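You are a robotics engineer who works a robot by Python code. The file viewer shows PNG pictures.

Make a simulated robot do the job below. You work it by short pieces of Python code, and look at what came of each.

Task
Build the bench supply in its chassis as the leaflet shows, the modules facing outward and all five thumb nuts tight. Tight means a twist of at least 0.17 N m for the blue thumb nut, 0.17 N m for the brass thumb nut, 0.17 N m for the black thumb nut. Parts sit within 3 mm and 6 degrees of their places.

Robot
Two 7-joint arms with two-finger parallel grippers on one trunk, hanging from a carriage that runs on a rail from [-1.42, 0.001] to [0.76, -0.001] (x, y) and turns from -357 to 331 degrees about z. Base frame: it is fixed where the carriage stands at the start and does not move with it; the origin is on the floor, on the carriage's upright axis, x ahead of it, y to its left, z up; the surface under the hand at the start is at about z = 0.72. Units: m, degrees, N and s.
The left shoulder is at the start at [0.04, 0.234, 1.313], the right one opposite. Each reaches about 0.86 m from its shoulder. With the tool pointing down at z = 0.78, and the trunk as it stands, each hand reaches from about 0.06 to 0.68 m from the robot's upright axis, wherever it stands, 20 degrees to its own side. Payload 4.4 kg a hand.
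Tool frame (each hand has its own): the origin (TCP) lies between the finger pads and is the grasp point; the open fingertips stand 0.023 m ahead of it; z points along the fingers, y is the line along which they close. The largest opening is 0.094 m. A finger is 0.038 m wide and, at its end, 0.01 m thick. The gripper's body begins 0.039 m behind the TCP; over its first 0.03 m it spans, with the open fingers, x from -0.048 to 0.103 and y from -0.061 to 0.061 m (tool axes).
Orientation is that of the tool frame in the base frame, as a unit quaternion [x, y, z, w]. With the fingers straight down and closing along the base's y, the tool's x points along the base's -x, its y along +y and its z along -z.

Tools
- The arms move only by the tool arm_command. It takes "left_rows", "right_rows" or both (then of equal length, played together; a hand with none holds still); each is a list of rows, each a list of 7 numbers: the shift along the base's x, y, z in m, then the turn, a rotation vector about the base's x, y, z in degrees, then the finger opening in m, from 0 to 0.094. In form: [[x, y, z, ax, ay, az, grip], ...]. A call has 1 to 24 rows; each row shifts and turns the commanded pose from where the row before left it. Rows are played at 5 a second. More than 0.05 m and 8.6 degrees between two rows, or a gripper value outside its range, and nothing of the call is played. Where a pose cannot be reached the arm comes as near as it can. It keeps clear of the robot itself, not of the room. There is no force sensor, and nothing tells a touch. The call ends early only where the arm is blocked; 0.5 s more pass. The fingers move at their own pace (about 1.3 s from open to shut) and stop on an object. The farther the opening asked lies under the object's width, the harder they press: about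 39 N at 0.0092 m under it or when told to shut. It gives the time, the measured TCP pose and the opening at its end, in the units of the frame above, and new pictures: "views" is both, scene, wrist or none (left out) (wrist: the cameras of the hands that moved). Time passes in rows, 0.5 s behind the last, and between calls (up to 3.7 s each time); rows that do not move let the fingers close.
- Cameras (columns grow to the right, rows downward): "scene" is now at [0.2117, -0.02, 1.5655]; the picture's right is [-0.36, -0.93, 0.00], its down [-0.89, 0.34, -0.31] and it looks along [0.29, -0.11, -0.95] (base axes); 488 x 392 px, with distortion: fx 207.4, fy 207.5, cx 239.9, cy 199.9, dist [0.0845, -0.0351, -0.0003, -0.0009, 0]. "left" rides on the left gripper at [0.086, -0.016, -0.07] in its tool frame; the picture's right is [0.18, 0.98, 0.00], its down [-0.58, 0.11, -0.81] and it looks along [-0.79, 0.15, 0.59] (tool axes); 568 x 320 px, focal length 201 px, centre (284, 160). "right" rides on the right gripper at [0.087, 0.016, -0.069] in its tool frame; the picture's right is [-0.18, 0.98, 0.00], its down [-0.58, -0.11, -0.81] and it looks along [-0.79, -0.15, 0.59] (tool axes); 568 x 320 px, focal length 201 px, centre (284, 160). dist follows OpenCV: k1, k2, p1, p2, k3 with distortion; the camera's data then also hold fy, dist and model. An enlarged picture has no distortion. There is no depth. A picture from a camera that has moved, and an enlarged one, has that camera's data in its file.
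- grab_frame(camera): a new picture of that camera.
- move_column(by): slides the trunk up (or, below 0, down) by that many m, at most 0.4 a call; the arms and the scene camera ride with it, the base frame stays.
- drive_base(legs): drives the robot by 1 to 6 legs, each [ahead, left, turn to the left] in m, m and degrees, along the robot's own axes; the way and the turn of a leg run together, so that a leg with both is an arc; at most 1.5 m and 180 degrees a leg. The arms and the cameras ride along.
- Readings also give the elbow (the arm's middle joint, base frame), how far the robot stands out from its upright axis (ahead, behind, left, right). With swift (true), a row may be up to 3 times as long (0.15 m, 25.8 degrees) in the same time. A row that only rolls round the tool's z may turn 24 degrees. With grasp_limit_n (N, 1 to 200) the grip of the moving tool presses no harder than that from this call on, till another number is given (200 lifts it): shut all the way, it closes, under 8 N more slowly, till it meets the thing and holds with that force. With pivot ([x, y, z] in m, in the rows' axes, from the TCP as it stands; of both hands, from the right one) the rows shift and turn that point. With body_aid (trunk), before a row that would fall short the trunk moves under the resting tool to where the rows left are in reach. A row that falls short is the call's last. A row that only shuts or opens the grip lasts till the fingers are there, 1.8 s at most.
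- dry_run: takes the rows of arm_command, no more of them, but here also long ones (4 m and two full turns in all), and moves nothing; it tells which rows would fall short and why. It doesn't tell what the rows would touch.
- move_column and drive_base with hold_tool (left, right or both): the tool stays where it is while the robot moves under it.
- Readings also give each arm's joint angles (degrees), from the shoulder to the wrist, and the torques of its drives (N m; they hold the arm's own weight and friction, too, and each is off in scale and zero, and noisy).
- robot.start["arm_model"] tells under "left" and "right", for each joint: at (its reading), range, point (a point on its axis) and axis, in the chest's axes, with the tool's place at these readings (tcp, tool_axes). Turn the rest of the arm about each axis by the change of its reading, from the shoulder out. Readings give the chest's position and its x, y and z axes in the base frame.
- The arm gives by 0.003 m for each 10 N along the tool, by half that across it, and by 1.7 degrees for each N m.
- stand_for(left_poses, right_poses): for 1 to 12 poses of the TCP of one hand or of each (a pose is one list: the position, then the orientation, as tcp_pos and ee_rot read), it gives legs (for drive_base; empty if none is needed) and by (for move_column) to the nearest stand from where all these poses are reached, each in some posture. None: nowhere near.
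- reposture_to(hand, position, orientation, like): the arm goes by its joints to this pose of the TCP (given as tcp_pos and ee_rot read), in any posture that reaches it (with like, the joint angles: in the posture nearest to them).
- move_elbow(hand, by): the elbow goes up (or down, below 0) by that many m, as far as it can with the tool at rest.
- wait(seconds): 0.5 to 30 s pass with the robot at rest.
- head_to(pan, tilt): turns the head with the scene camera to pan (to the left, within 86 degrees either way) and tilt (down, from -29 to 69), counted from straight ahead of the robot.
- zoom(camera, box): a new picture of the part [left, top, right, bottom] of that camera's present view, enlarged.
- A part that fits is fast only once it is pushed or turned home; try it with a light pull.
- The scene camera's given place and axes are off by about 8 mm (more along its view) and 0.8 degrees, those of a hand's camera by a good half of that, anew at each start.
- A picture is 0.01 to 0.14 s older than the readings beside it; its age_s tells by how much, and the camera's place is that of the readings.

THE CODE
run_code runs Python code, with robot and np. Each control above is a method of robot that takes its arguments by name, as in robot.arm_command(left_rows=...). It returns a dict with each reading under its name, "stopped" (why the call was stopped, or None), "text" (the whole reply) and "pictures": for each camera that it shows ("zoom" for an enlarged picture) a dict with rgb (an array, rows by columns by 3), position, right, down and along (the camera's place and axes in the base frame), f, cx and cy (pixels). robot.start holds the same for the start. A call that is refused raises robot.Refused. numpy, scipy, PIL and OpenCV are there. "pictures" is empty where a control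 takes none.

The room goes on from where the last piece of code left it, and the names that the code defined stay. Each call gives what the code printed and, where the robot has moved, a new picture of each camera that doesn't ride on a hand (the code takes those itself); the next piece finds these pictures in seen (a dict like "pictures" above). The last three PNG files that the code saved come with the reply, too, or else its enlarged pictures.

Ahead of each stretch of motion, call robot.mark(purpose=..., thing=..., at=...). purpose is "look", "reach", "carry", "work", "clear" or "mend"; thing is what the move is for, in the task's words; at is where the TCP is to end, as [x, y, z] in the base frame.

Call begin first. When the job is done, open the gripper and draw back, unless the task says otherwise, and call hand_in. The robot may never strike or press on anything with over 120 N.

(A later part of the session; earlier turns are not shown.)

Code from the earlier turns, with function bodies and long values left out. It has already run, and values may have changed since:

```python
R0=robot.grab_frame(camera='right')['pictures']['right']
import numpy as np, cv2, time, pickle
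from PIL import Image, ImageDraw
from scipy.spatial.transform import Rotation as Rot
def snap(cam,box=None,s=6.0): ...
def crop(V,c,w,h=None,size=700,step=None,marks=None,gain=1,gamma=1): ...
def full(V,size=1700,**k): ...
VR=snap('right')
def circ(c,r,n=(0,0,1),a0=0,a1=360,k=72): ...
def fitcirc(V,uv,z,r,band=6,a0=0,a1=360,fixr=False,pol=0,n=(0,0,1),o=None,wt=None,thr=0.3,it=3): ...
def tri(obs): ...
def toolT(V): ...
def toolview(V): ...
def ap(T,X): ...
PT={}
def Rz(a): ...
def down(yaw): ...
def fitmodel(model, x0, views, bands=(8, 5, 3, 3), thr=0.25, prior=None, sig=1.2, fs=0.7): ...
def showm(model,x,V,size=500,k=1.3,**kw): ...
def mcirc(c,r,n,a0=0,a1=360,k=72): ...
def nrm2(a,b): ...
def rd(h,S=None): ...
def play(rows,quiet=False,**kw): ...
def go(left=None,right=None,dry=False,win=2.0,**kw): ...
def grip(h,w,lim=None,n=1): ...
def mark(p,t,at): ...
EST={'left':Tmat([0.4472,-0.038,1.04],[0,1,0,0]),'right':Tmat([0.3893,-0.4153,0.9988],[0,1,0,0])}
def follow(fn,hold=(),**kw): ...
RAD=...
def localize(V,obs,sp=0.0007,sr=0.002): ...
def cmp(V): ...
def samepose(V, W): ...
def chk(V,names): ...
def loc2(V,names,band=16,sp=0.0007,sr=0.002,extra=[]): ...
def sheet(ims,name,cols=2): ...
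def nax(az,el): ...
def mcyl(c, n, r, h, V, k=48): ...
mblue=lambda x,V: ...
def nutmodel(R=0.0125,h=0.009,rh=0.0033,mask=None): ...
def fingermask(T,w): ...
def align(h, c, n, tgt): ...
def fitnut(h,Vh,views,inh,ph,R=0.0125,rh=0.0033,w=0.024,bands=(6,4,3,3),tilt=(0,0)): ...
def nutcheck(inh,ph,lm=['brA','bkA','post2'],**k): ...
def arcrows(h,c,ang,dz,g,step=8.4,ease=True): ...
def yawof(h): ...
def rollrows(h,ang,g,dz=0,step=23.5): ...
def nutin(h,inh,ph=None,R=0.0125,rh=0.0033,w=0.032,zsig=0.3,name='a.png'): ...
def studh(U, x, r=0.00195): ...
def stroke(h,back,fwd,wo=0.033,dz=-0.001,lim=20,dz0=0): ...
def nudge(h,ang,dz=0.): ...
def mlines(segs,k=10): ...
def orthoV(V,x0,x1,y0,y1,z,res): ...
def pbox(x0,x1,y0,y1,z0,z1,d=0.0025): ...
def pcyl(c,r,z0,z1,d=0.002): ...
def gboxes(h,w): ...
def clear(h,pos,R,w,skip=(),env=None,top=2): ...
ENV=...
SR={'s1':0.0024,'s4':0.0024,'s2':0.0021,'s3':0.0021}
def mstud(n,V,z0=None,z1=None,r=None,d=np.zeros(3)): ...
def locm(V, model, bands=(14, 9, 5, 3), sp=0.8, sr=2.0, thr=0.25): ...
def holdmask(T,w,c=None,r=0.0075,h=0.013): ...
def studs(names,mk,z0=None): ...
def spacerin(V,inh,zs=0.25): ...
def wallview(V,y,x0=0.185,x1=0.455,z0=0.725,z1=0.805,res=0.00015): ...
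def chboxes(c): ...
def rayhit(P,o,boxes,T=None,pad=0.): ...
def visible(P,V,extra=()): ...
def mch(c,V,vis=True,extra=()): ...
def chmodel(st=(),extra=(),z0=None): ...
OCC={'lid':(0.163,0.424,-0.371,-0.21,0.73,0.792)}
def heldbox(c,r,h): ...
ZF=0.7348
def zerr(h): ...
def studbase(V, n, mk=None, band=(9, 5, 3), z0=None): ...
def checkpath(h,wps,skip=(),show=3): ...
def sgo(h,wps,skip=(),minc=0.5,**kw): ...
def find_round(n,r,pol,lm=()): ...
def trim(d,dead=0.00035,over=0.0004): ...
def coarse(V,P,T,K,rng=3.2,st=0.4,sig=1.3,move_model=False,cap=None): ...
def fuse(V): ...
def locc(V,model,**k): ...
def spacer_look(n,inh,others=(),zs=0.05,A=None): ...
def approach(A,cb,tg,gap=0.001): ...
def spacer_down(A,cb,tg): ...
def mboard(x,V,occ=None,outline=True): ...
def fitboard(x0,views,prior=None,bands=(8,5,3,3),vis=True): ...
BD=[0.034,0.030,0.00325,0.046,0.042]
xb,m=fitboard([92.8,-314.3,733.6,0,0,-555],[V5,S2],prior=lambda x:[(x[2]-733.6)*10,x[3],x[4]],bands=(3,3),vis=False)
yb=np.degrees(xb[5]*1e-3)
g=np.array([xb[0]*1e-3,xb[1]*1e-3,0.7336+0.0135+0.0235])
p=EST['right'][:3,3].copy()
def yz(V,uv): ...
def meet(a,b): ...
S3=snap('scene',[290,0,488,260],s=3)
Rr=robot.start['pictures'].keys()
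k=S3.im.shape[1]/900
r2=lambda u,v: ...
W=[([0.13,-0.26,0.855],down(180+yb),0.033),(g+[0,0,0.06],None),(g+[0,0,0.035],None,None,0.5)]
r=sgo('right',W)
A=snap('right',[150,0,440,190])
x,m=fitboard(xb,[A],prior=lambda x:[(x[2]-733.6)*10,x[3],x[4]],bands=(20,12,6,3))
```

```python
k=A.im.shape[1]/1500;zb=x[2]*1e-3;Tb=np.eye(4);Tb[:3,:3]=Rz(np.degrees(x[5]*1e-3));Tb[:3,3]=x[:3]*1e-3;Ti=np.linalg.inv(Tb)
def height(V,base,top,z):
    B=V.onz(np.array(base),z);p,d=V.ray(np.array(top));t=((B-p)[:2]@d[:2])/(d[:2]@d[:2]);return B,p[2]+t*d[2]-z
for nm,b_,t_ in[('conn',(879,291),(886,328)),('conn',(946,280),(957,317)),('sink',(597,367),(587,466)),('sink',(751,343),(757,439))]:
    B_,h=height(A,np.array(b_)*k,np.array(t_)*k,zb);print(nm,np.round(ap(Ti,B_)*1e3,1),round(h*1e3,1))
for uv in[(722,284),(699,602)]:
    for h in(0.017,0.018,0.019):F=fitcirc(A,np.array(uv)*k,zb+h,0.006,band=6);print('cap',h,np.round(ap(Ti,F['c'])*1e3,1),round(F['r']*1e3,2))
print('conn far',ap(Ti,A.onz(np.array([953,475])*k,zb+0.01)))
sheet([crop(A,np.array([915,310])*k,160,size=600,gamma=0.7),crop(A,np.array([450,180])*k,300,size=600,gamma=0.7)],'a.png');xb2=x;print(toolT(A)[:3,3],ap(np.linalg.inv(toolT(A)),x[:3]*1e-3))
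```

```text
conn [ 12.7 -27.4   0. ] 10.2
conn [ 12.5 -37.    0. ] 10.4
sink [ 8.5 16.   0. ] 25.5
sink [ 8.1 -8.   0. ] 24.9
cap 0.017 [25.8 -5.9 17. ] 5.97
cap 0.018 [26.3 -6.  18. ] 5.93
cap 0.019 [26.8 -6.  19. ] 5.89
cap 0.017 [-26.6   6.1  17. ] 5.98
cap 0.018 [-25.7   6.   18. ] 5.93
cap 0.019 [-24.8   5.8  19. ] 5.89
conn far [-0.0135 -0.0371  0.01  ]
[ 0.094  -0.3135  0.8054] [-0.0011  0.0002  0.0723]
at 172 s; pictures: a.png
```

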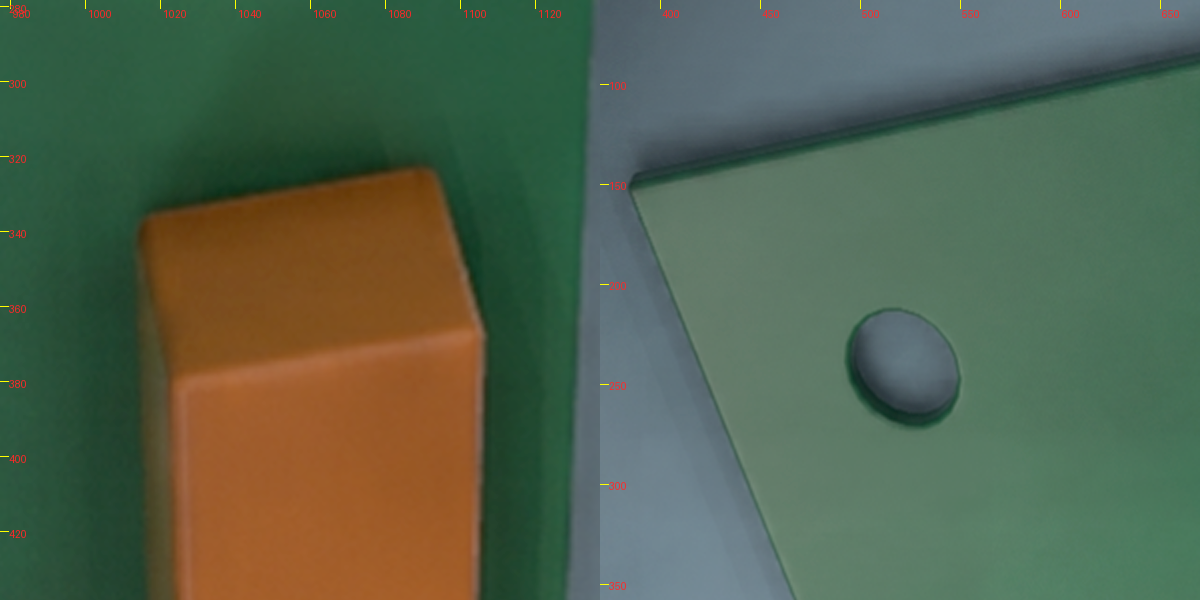

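```python
BPARTS=[(-0.009,0.009,-0.008,0.016,0.0005,0.026),(0.02,0.032,-0.012,0,0.0005,0.018),(-0.032,-0.02,0,0.012,0.0005,0.018),(-0.013,0.013,-0.037,-0.027,0.0005,0.0105)]
EST['right'][:3,3]=toolT(A)[:3,3];g=ap(Tb,[-0.003,0.004,0.037]);yb=np.degrees(xb2[5]*1e-3)
mark('reach','circuit board',g)
r=go(right=[(g+[0,0,0.02],down(180+yb),None,0.3),(g,None,None,0.2)])
r=grip('right',0.0,lim=20)
bc=np.mean([PT[n] for n in('s1','s2','s3','s4')],0);print(bc)
t=np.array([bc[0]-0.003,bc[1]+0.004,0.7607+0.0016+0.005+0.037])
mark('carry','circuit board',[t[0],t[1],0.7484+0.037])
W=[(g+[0,0,0.06],None,None,0.5),([0.105,-0.28,0.885],None),([0.225,-0.10,0.885],down(180)),([t[0],t[1],0.86],None,None,0.5),(t+[0,0,0.008],None,None,0.4),(t,None,None,0.12)]
r=sgo('right',W)
A=snap('right',[150,0,440,190]);B=snap('left',[190,0,400,130]);cmp(A);cmp(B)
sheet([full(A,1100),full(B,900)],'a.png')
```

```text
t=173.5 stopped: None
  right [ 0.0927 -0.3078  0.7701] d(mm) [ 0.1  0.3 -0. ] d(deg) [-0.1 -0.2  0.2] w 0.0332 q [  14.   54. -109.  103.   -3.  -48.  -45.] tq [0.58, 10.51, -1.0, 6.0, -0.17, -0.27, 0.08] elb [ 0.14 -0.52  1.18]
t=174.7 stopped: None
  right [ 0.0927 -0.3078  0.7701] d(mm) [ 0.1  0.3 -0. ] d(deg) [-0.1 -0.2  0.2] w 0.0238 q [  14.   54. -109.  103.   -3.  -48.  -45.] tq [0.69, 10.82, -0.68, 5.58, -0.12, -0.24, 0.13] elb [ 0.14 -0.52  1.18]
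[ 0.2451 -0.0807  0.757 ]
rows 18 clearance [(18.0, 'mat', 'tip+1', 0), (24.7, 's4', 'tip+1', 17), (25.7, 's1', 'tip-1', 17)]
t=178.6 stopped: None
  right [ 0.2424 -0.0776  0.8043] d(mm) [ 0.3 -0.9 -0. ] d(deg) [-0.1 -0.2 -0.3] w 0.0238 q [  32.   26. -108.  101.   24.  -69.  -82.] tq [7.88, 0.62, 2.57, 7.16, -0.2, -0.18, 0.09] elb [ 0.27 -0.37  1.11]
view 80 right [ 0.2438 -0.0784  0.8027] -EST mm [ 1.7 -1.7 -1.6] deg [-0.13 -0.15 -0.37]
view 81 left [0.2755 0.1252 1.0299] -EST mm [ 1.  -1.1 -1.9] deg [0.01 0.06 0.03]
at 179 s; pictures: scene, a.png
```

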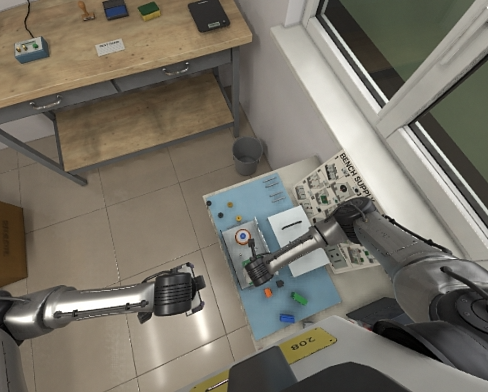

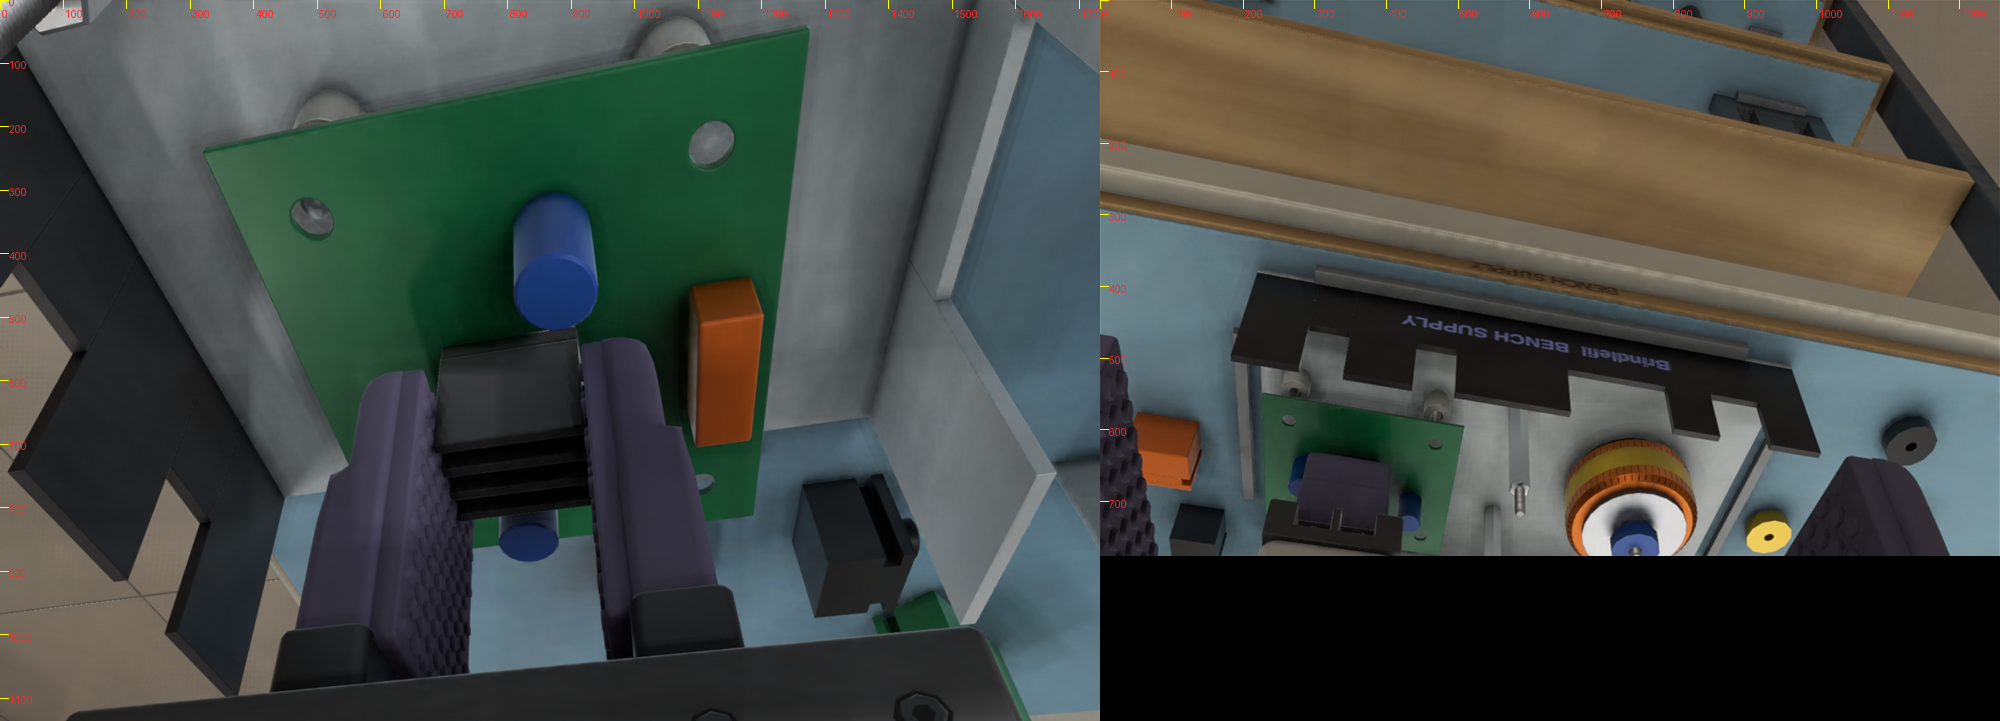

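```python
OCC['black']=(0.14,0.178,-0.175,-0.135,0.73,0.77)
def board_look(x0,A=None,B=None,Bref=None):
    A=A or snap('right',[150,0,440,190]);B=B or snap('left',[190,50,400,150]);z=x0[2]*1e-3
    eb=[((bc[0]-0.049,bc[0]+0.049,bc[1]-0.045,bc[1]+0.045,z-0.003,z+0.002),None),((bc[0]-0.033,bc[0]+0.033,bc[1]-0.04,bc[1]+0.018,z,z+0.027),None)]
    locc(A,chmodel([],eb));cmp(A)
    if Bref is None:locc(B,chmodel([],eb))
    else:samepose(B,Bref);locm(B,chmodel([],eb),bands=(3,3),sp=0.2,sr=0.5)
    x0=np.array(x0,float);P,T,K=mboard(x0,A);x0[:3]+=coarse(A,P,T,K&visible(P,A),move_model=True,rng=(3.2,3.2,1.2))*1e3
    x,m=fitboard(x0,[A,B],bands=(7,4,3,3));R=Rot.from_rotvec([x[3]*1e-3,x[4]*1e-3,0]).as_matrix()@Rz(np.degrees(x[5]*1e-3))
    for n,(sx,sy) in dict(s1=(1,1),s2=(1,-1),s3=(-1,1),s4=(-1,-1)).items():print(n,np.round((PT[n]-x[:3]*1e-3-R@[sx*BD[0],sy*BD[1],0])*1e3,2),end=' ')
    print();sheet([full(V,1000,marks=[V.proj(A.fitpts if V is A else B.fitpts),V.proj(m(x,V)[0][m(x,V)[2]])]) for V in(A,B)],'a.png');return A,B,x
A,B,x=board_look([*(bc[:2]*1e3),767.3,0,0,0],A=A);Bref=B
```

```text
locm 80 [-2.11  1.22  1.49  1.01 -0.45  2.31] n 103 med 0.5
view 80 right [ 0.2417 -0.0773  0.8042] -EST mm [-0.4 -0.6 -0.1] deg [-0.07 -0.18 -0.24]
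locm 82 [-1.23 -1.1   0.34 -0.52  0.13  1.76] n 221 med 0.23
board [245.78 -81.48 767.25] deg [-0.19 -0.04 -0.28] res 0.48 [68, 73]
s1 [-0.56  1.11 -6.38] s2 [ -0.65   0.97 -14.07] s3 [ -1.06   0.52 -13.67] s4 [-0.6   0.68 -7.04]
at 179 s; pictures: a.png
```

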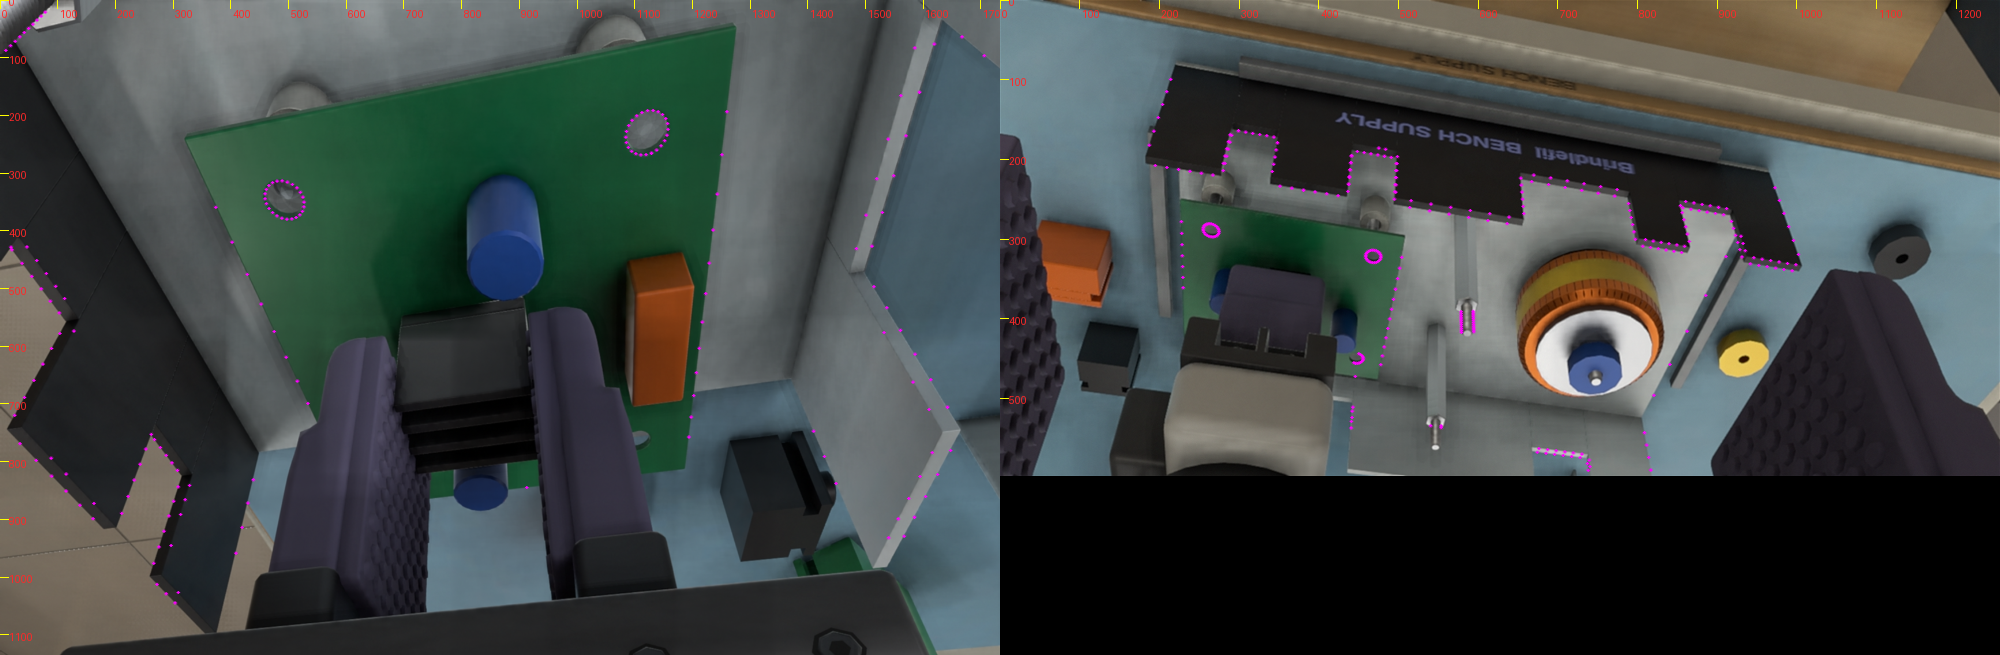

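```python
EST['right'][:3,3]=toolT(A)[:3,3]
r=play({'right':[[-0.0003,0.0003,-0.0015,0,0,0.12,0],[-0.0001,0.0002,-0.0015,0,0,0.1,0],[0,0,-0.0008,0,0,0,0]]})
A,B,x=board_look(x+[-0.5,0.6,-3.8,0,0,3],Bref=Bref)
```

```text
t=179.4 stopped: None
  right [ 0.2418 -0.0768  0.8017] d(mm) [0.5 0.  1.3] d(deg) [-0.2 -0.1 -0.1] w 0.0238 q [  32.   25. -108.  100.   24.  -69.  -82.] tq [7.28, 0.41, 2.81, 6.8, -0.16, -0.19, 0.07] elb [ 0.27 -0.37  1.11]
locm 83 [-1.86  0.18  0.05  1.06  0.42  1.17] n 94 med 0.48
view 83 right [ 0.2415 -0.0773  0.8012] -EST mm [ 0.3 -0.5  0.8] deg [-0.02 -0.14 -0.  ]
locm 84 [-1.21 -1.02  0.32 -0.42  0.09  1.9 ] n 219 med 0.24
board [245.68 -81.36 764.27] deg [-0.14  0.02  0.14] res 0.49 [67, 76]
s1 [-0.24  0.73 -3.39] s2 [ -0.77   0.6  -11.02] s3 [ -0.74   0.64 -10.75] s4 [-0.72  0.8  -4.07]
at 179 s; pictures: scene, a.png
```

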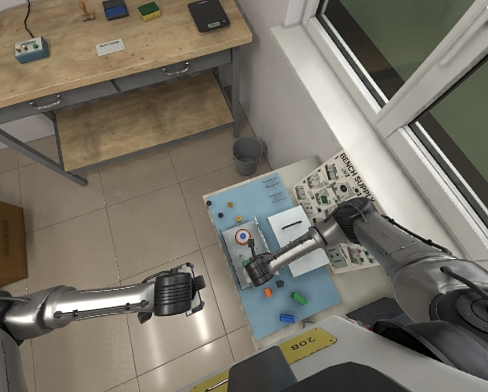

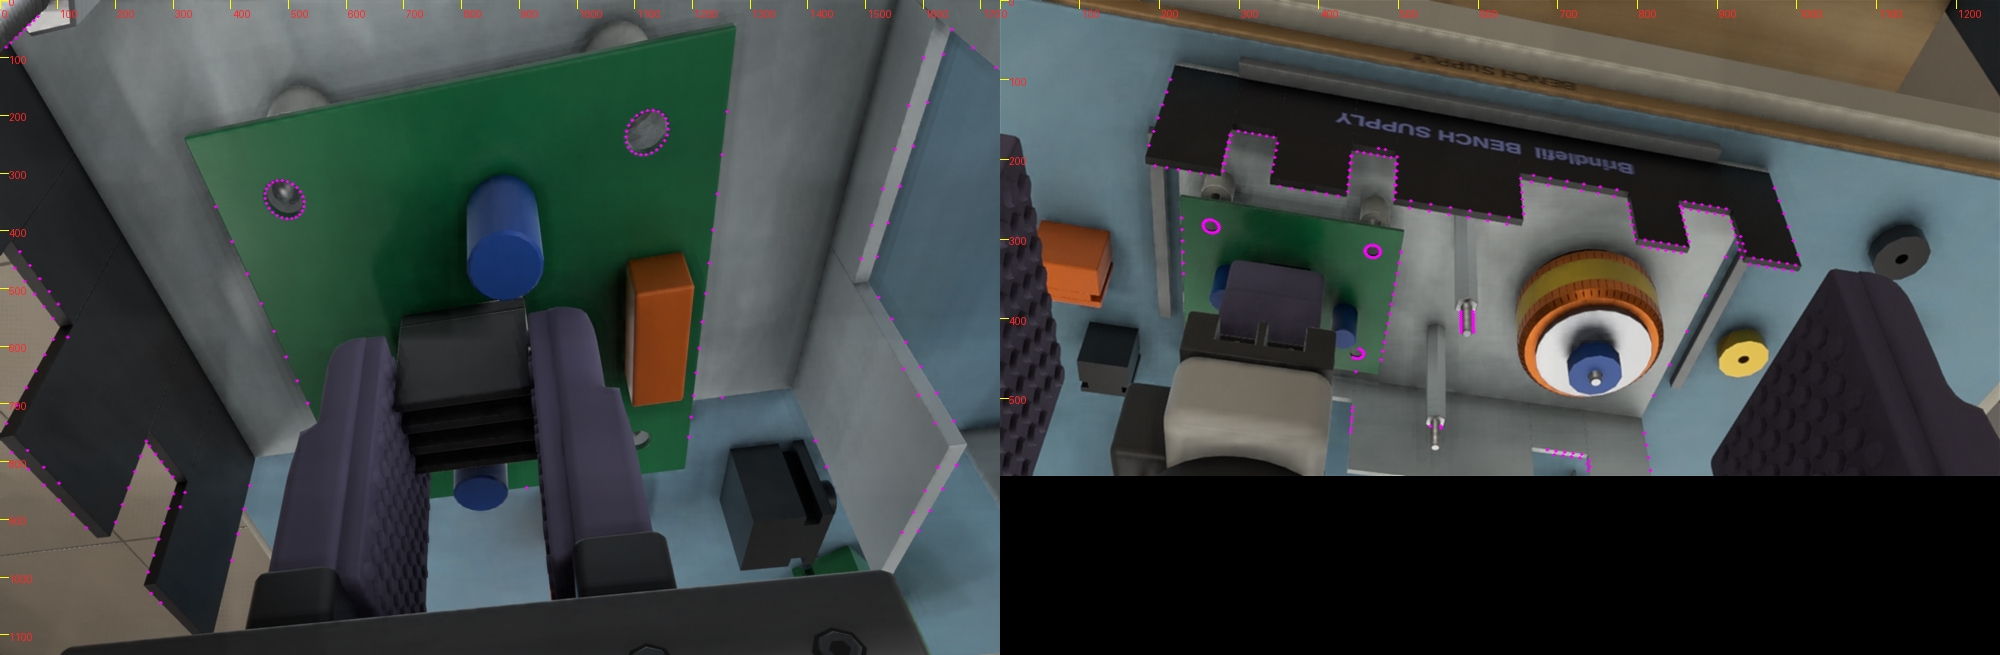

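```python
EST['right'][:3,3]=toolT(A)[:3,3]
r=play({'right':[[-0.00055,0.00055,-0.0003,0,0,0,0],[0,0,-0.0012,0,0,0,0],[0,0,-0.0015,0,0,0,0],[0,0,-0.0018,0,0,0,0]]})
A,B,x=board_look(x+[-0.5,0.6,-4.8,0,0,0],Bref=Bref)
```

```text
t=180.5 stopped: None
  right [ 0.2418 -0.0776  0.796 ] d(mm) [ 0.8 -0.9 -0.4] d(deg) [-0.2 -0.1 -0.1] w 0.0238 q [  31.   25. -108.   99.   24.  -68.  -82.] tq [7.96, 0.3, 2.88, 7.24, -0.16, -0.2, 0.08] elb [ 0.27 -0.37  1.11]
locm 85 [-1.41  1.36  0.69  2.76  1.46  1.61] n 80 med 0.5
view 85 right [ 0.2407 -0.0769  0.7956] -EST mm [-0.3 -0.2 -0.9] deg [-0.08 -0.13  0.04]
locm 86 [-1.24 -1.03  0.32 -0.42  0.15  1.81] n 214 med 0.23
board [244.81 -81.01 758.59] deg [-0.32  0.18  0.14] res 0.46 [67, 75]
s1 [0.63 0.38 2.48] s2 [ 0.11  0.25 -5.35] s3 [ 0.13  0.29 -5.07] s4 [0.16 0.45 1.42]
at 181 s; pictures: scene, a.png
```

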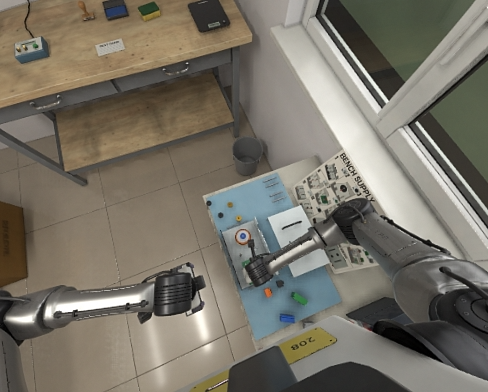

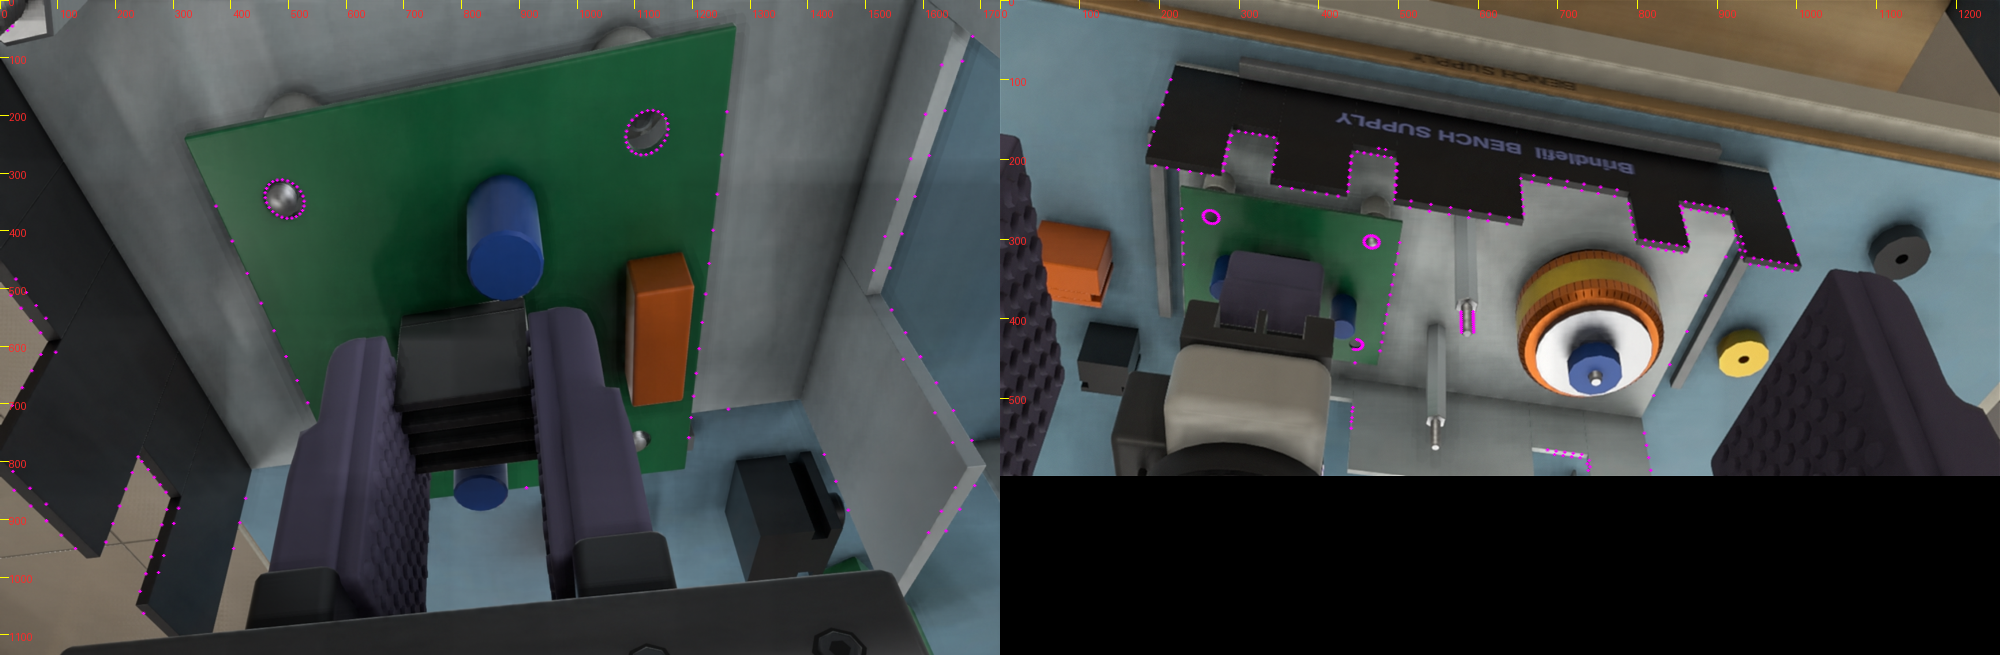

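```python
EST['right'][:3,3]=toolT(A)[:3,3]
r=play({'right':[[0,0.0001,-0.0015,0,0,0,0],[0,0,-0.002,0,0,0,0],[0,0,-0.0015,0,0,0,0],[0,0,-0.0015,0,0,0,0]]})
assert zerr('right')<1.9
r=play({'right':[[0,0,-0.0015,0,0,0,0],[0,0,-0.0013,0,0,0,0],[0,0,-0.0007,0,0,0,0]]})
A,B,x=board_look(x+[0,0,-10,0,0,0],Bref=Bref)
```

```text
t=181.6 stopped: None
  right [ 0.2415 -0.0752  0.7885] d(mm) [ 0.8  1.6 -0.6] d(deg) [-0.2 -0.1 -0.1] w 0.0238 q [  31.   24. -108.   98.   24.  -67.  -82.] tq [8.1, 0.33, 2.9, 7.11, -0.16, -0.2, 0.1] elb [ 0.27 -0.37  1.11]
t=182.5 stopped: None
  right [ 0.2407 -0.0747  0.7866] d(mm) [0.  2.1 1. ] d(deg) [-0.1 -0.1 -0.1] w 0.0238 q [  31.   24. -108.   97.   24.  -67.  -82.] tq [7.71, 1.18, 2.85, 6.89, 0.02, -0.14, 0.08] elb [ 0.27 -0.36  1.1 ]
locm 87 [-1.49 -0.02 -0.24  1.24  3.27  3.04] n 65 med 0.52
view 87 right [ 0.2403 -0.076   0.7856] -EST mm [-0.4  0.8  0.1] deg [-0.06 -0.07  0.06]
locm 88 [-1.21 -1.08  0.33 -0.53  0.03  1.72] n 211 med 0.24
board [244.46 -80.08 748.77] deg [-0.45  0.23  0.15] res 0.53 [59, 69]
s1 [ 0.98 -0.56 12.4 ] s2 [ 0.44 -0.69  4.43] s3 [ 0.48 -0.63  4.79] s4 [ 0.49 -0.47 11.14]
at 182 s; pictures: scene, a.png
```

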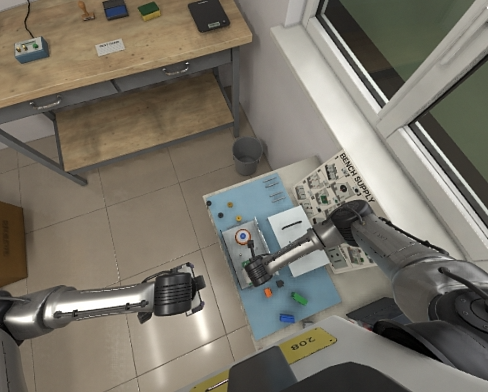

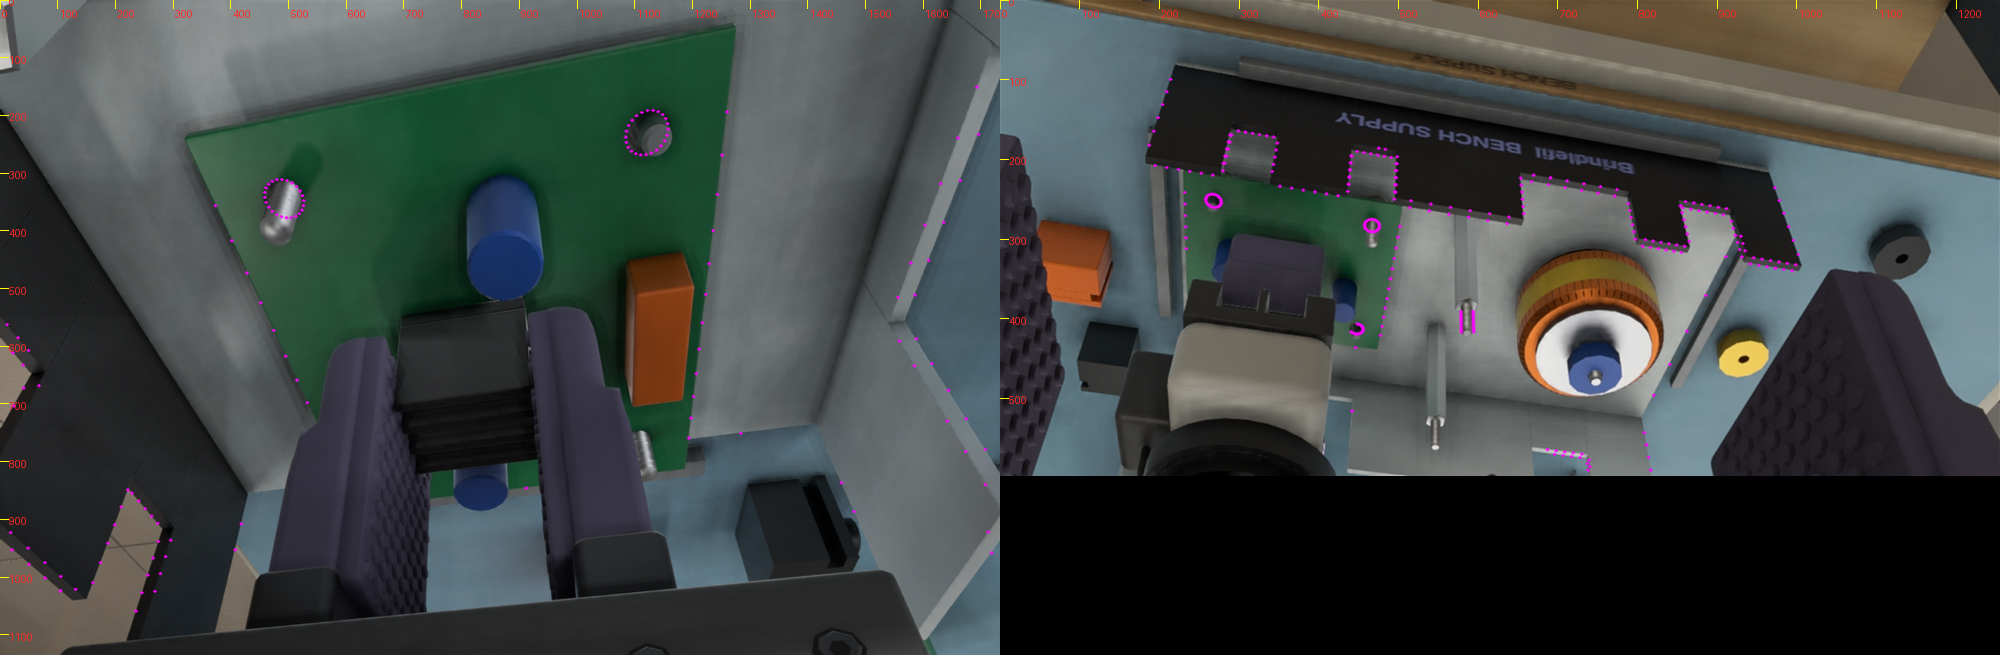

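```python
xB=x.copy();ZB=0.7486;c=x[:3]*1e-3
ENV['board']=pbox(c[0]-0.046,c[0]+0.046,c[1]-0.042,c[1]+0.042,ZB-0.0016,ZB)
ENV['sink']=pbox(c[0]-0.009,c[0]+0.009,c[1]-0.008,c[1]+0.016,ZB,ZB+0.026,0.0015);ENV['conn']=pbox(c[0]-0.013,c[0]+0.013,c[1]-0.037,c[1]-0.027,ZB,ZB+0.0103,0.0015)
ENV['cap1']=pcyl(c+[0.026,-0.006,0],0.006,ZB,ZB+0.018,0.0012);ENV['cap2']=pcyl(c+[-0.026,0.006,0],0.006,ZB,ZB+0.018,0.0012)
OCC['board']=(c[0]-0.047,c[0]+0.047,c[1]-0.043,c[1]+0.043,ZF,ZB-0.0003)
for i,b in enumerate(BPARTS):OCC['bp%d'%i]=(b[0]+c[0],b[1]+c[0],b[2]+c[1],b[3]+c[1],ZB,ZB+b[5])
p=EST['right'][:3,3].copy()
mark('clear','circuit board',p+[0,0,0.08])
r=grip('right',0.032)
g=PT['brA']+[0,0,0.0175]
print([(y,clear('right',g,down(y),0.033,skip=('brA','mat'),top=1)) for y in(180,195,210)])
mark('reach','brass thumb nut',g)
r=sgo('right',[(p+[0,0,0.035],None,None,0.5),(p+[0.005,0,0.082],None),([0.45,-0.095,0.868],None),(g+[0,0,0.07],None),(g+[0,0,0.025],None,None,0.5)],skip=('sink',))
A,F,rel=find_round('brA',0.00275,1);fuse(A);loc2(A,[],extra=[('brA',F['uv'])]);cmp(A)
full(A,900,marks=[F['pts']]).save('a.png')
for y in range(90,271,15):print(y,clear('right',np.array([*PT['s1'][:2],ZB+0.013+0.0175]),down(y),0.0235,skip=('s1','board'),top=2))
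```

```text
t=183.0 stopped: None
  right [ 0.2413 -0.0767  0.7858] d(mm) [0.6 0.1 0.2] d(deg) [-0.1 -0.1 -0.1] w 0.0318 q [  31.   24. -108.   97.   24.  -67.  -82.] tq [8.1, 0.12, 2.45, 6.9, -0.1, -0.33, 0.09] elb [ 0.26 -0.36  1.1 ]
[(180, [(1.1, 'railL', 'tip+1')]), (195, [(0.0, 'railL', 'tip-1')]), (210, [(0.0, 'railL', 'tip-1')])]
rows 14 clearance [(6.6, 'cap1', 'tip+1', 0), (6.9, 'conn', 'tip+1', 0), (7.6, 'cap2', 'tip-1', 0)]
t=186.2 stopped: None
  right [ 0.4753 -0.0979  0.7862] d(mm) [-0.3 -0.1 -0.9] d(deg) [-0.1 -0.1 -0.1] w 0.0318 q [  44.   18.  -99.   69.   52.  -56. -114.] tq [16.05, 0.81, 4.38, 4.59, -0.18, -0.28, 0.12] elb [ 0.34 -0.32  1.14]
view 89 right [ 0.4748 -0.0985  0.7865] -EST mm [-0.8 -0.7 -0.7] deg [-0.19 -0.18 -0.1 ]
brA [ 0.4761 -0.0985  0.7446] was [ 0.4756 -0.0978  0.7446] r 0.00284 score 0.22 rel [ 0.0013  0.     -0.0418]
['brA'] loc 89 [-0.45  0.07  0.34  0.11  0.7  -0.  ] res [0.  0.1]
view 89 right [ 0.4747 -0.098   0.787 ] -EST mm [-0.8 -0.2 -0.1] deg [-0.09 -0.05 -0.05]
90 [(3.2, 'sink', 'tip+1'), (4.1, 'post1', 'body')]
105 [(4.1, 'post1', 'body'), (5.8, 'sink', 'tip+1')]
120 [(1.9, 'cap1', 'tip+1'), (3.7, 'post1', 'carr-1')]
135 [(0.8, 'post1', 'carr-1'), (2.7, 'cap1', 'tip+1')]
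150 [(1.9, 'sink', 'tip+1'), (4.5, 'post1', 'body')]
165 [(1.7, 'sink', 'tip+1'), (7.9, 'cap1', 'tip+1')]
180 [(6.8, 'cap1', 'tip+1'), (6.9, 'sink', 'tip+1')]
195 [(3.3, 'cap1', 'tip+1'), (10.1, 'post1', 'body')]
210 [(1.4, 'cap1', 'tip+1'), (7.6, 'post1', 'body')]
225 [(4.2, 'post1', 'body'), (6.4, 'cap1', 'tip+1')]
240 [(0.7, 'post1', 'carr+1'), (5.7, 'sink', 'tip-1')]
255 [(0.8, 'sink', 'tip-1'), (4.1, 'post1', 'body')]
270 [(3.2, 'sink', 'tip-1'), (4.1, 'post1', 'body')]
at 186 s; pictures: scene, a.png
```

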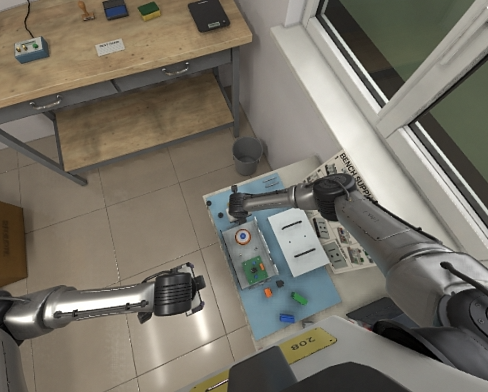

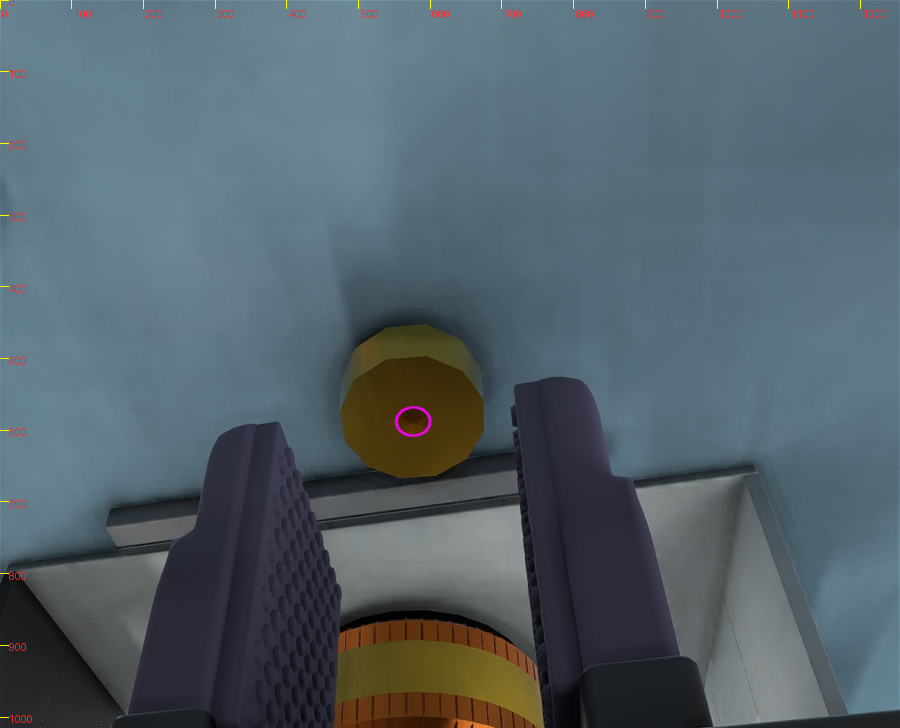

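```python
EST['right'][:3,3]=toolT(A)[:3,3];g=PT['brA']+[0.0015,0,0.0168]
r=go(right=[(g+[0,0,0.006],None,None,0.3),(g,None,None,0.12)])
r=grip('right',0.0,lim=20);ENV.pop('brA')
x,U,im=nutin('right',[-0.0015,0,0.017],rh=0.00275,w=0.024,zsig=1.0);inh=x[:3]*1e-3;print(rd('right')[2,3]-0.7446)
R=down(225);t=PT['s1']+[0,0,0.004]-R@(inh+[0,0,0.013]);g=EST['right'][:3,3].copy()
mark('carry','brass thumb nut',[t[0],t[1],0.781])
r=sgo('right',[(g+[0,0,0.05],None,None,0.5),([0.455,-0.095,0.87],None),([0.295,-0.053,0.87],R),([t[0],t[1],0.845],None),(t+[0,0,0.008],None,None,0.45),(t,None,None,0.12)],skip=('mat',),minc=0.0)
A=snap('right',[150,0,440,190]);B=snap('left',[190,50,400,150])
sheet([full(A,1100),full(B,900)],'a.png')
```

```text
t=187.6 stopped: None
  right [ 0.4767 -0.0954  0.7625] d(mm) [-0.4  2.4  1.1] d(deg) [-0.1 -0.1 -0.1] w 0.0318 q [  42.   15.  -99.   61.   52.  -53. -118.] tq [15.5, -0.04, 4.26, 4.3, -0.2, -0.18, 0.16] elb [ 0.34 -0.31  1.13]
t=188.7 stopped: None
  right [ 0.4782 -0.0966  0.7616] d(mm) [1.1 1.2 0.2] d(deg) [-0.1 -0.1 -0.1] w 0.0237 q [  42.   15.  -99.   61.   52.  -53. -118.] tq [15.46, -0.3, 3.87, 3.84, -0.13, -0.2, 0.1] elb [ 0.34 -0.31  1.13]
in hand [-1.42  0.17 16.46] phase 20.4 res 0.24
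0.017000000000000015
rows 16 clearance [(3.4, 'railL', 'tip-1', 0), (5.6, 'post1', 'fing+1', 15), (8.9, 'cap1', 'tip+1', 15)]
t=192.3 stopped: None
  right [ 0.2829 -0.0465  0.7935] d(mm) [ 2.6  2.9 -0.8] d(deg) [ 0.3 -0.1 -0.2] w 0.0237 q [  42.   18. -118.   93.   33.  -62. -121.] tq [11.7, -0.4, 3.81, 6.48, -0.14, -0.32, 0.03] elb [ 0.33 -0.32  1.13]
at 192 s; pictures: scene, a.png
```

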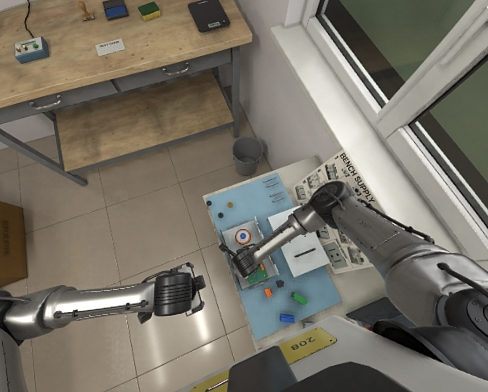

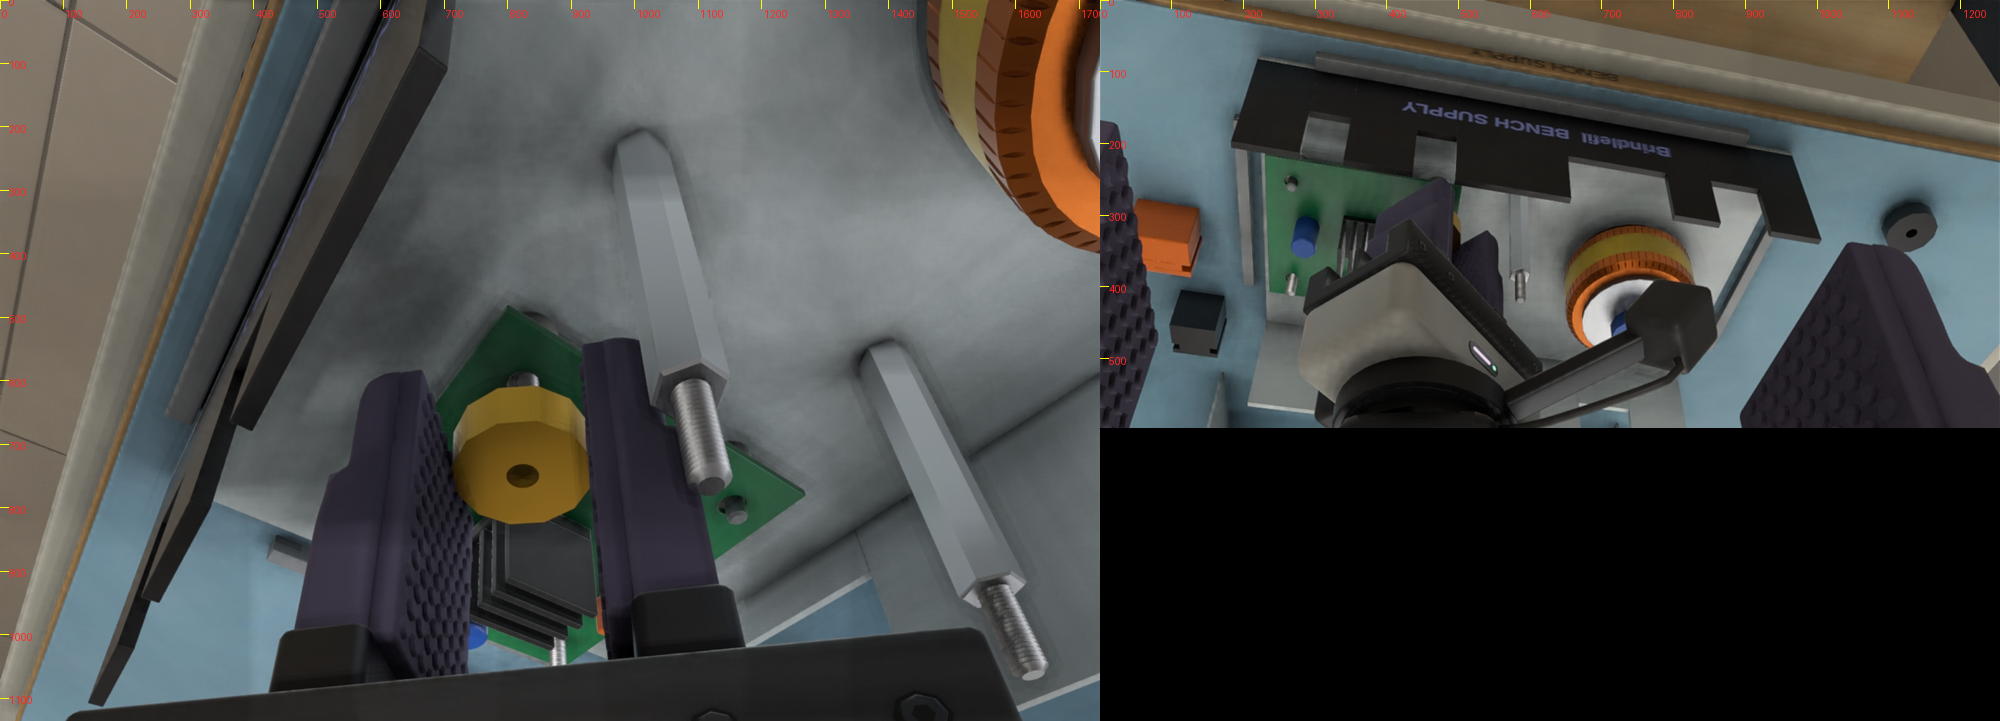

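```python
src28=r'''
def tipsmodel(base,names=('post1','post2')):
    def m(V):
        P,T,K=base(V)
        for n in names:
            p,t=mcirc(PT[n],RAD[n][0],[0,0,1],k=20);P=np.vstack([P,p]);T=np.vstack([T,t]);K=np.concatenate([K,visible(p+[0,0,0.0003],V)])
        return P,T,K
    return m
def nut_look(n,inh,ph=None,zs=0.5,A=None,st=(),z0=None,tips=('post1','post2')):
    A=A or snap('right',[150,0,440,190]);U=toolview(A);mk=fingermask(np.eye(4),0.024);m=nutmodel(h=-0.009,rh=0.00275,mask=mk)
    def mm(x,V):
        P,T,K=m(x,V);K=K.copy();k=K[:72].reshape(12,2,3);o=V.pose()[0];c=x[:3]*1e-3
        mid=P[:72].reshape(12,2,3,3)[:,0,1];out=mid-c;vis=((o-mid)*out).sum(1)/np.linalg.norm(o-mid,axis=1)/0.0125>0.1
        k[:,1,:]=vis[:,None]&mk(P[:72].reshape(12,2,3,3)[:,1].reshape(-1,3),V).reshape(12,3);K[:72]=k.ravel();return P,T,K
    best=None
    for p0 in([0,175,350] if ph is None else [ph]):
        x,res,D=fitmodel(mm,[*(np.array(inh)*1e3),0,0,p0],[U],bands=(10,6,4,3),thr=0.15,prior=lambda x:[(x[2]-inh[2]*1e3)/zs,x[3]/10,x[4]/10])
        if best is None or res<best[1]:best=(x,res)
    x,res=best;print('in hand',np.round(x[:3],2),'tilt',np.round(np.degrees(x[3:5]*1e-3),1),'phase',round(np.degrees(x[5]*1e-3)%30,1),'res',round(res,2))
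    fuse(A);hb=[(heldbox(x[:3]*1e-3,0.013,0.013),toolT(A))];locc(A,tipsmodel(chmodel(list(st),hb,z0=z0),tips));cmp(A)
    cb=ap(toolT(A),x[:3]*1e-3+0.013*nrm2(x[3],x[4]));tg=PT[n];print('foot',cb,'target',tg,'off mm',np.round((tg-cb)*1e3,2))
    sheet([showm(mm,x,U,size=500,k=1.6,gamma=0.7),full(A,1200,marks=[A.proj(A.fitpts)])],'a.png');return A,x,cb,tg
'''
exec(src28)
ZS={n:ZB for n in SR}
A,x,cb,tg=nut_look('s1',inh,x[5],A=A,st=['s1','s2'],z0=ZS)
```

```text
in hand [-1.46  0.15 16.52] tilt [-0.1  0. ] phase 20.4 res 0.15
locm 91 [-0.96  1.21  0.85 -0.94  4.91  1.6 ] n 135 med 0.36
view 91 right [ 0.2812 -0.0474  0.7943] -EST mm [1. 2. 0.] deg [ 0.14  0.1  -0.14]
foot [ 0.2802 -0.0485  0.7647] target [ 0.2794 -0.0505  0.7608] off mm [-0.88 -2.04 -3.94]
at 192 s; pictures: a.png
```

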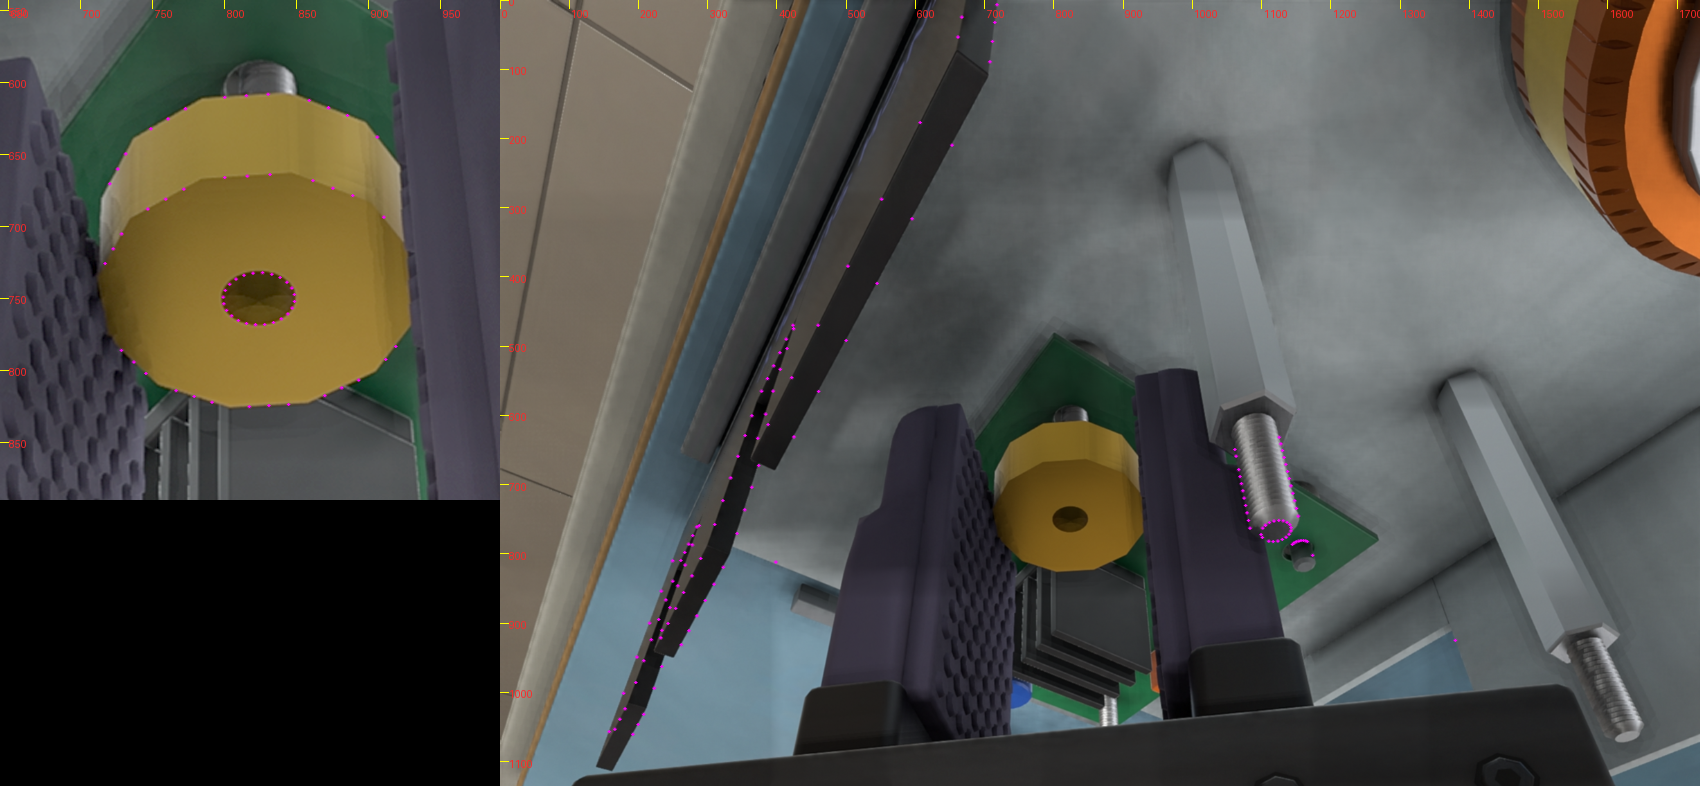

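```python
sheet([crop(A,A.proj([*PT['s1'][:2],ZB]),160,size=500,marks=[A.proj(mstud('s1',A,z0=ZB)[0])],gamma=0.7)]+[crop(A,A.proj(PT[n]),140,size=450,marks=[A.proj(circ(PT[n],0.0015,k=24))],gamma=0.7) for n in('post2','s2','post1')],'a.png',4)
```

```text
at 192 s; pictures: a.png
```

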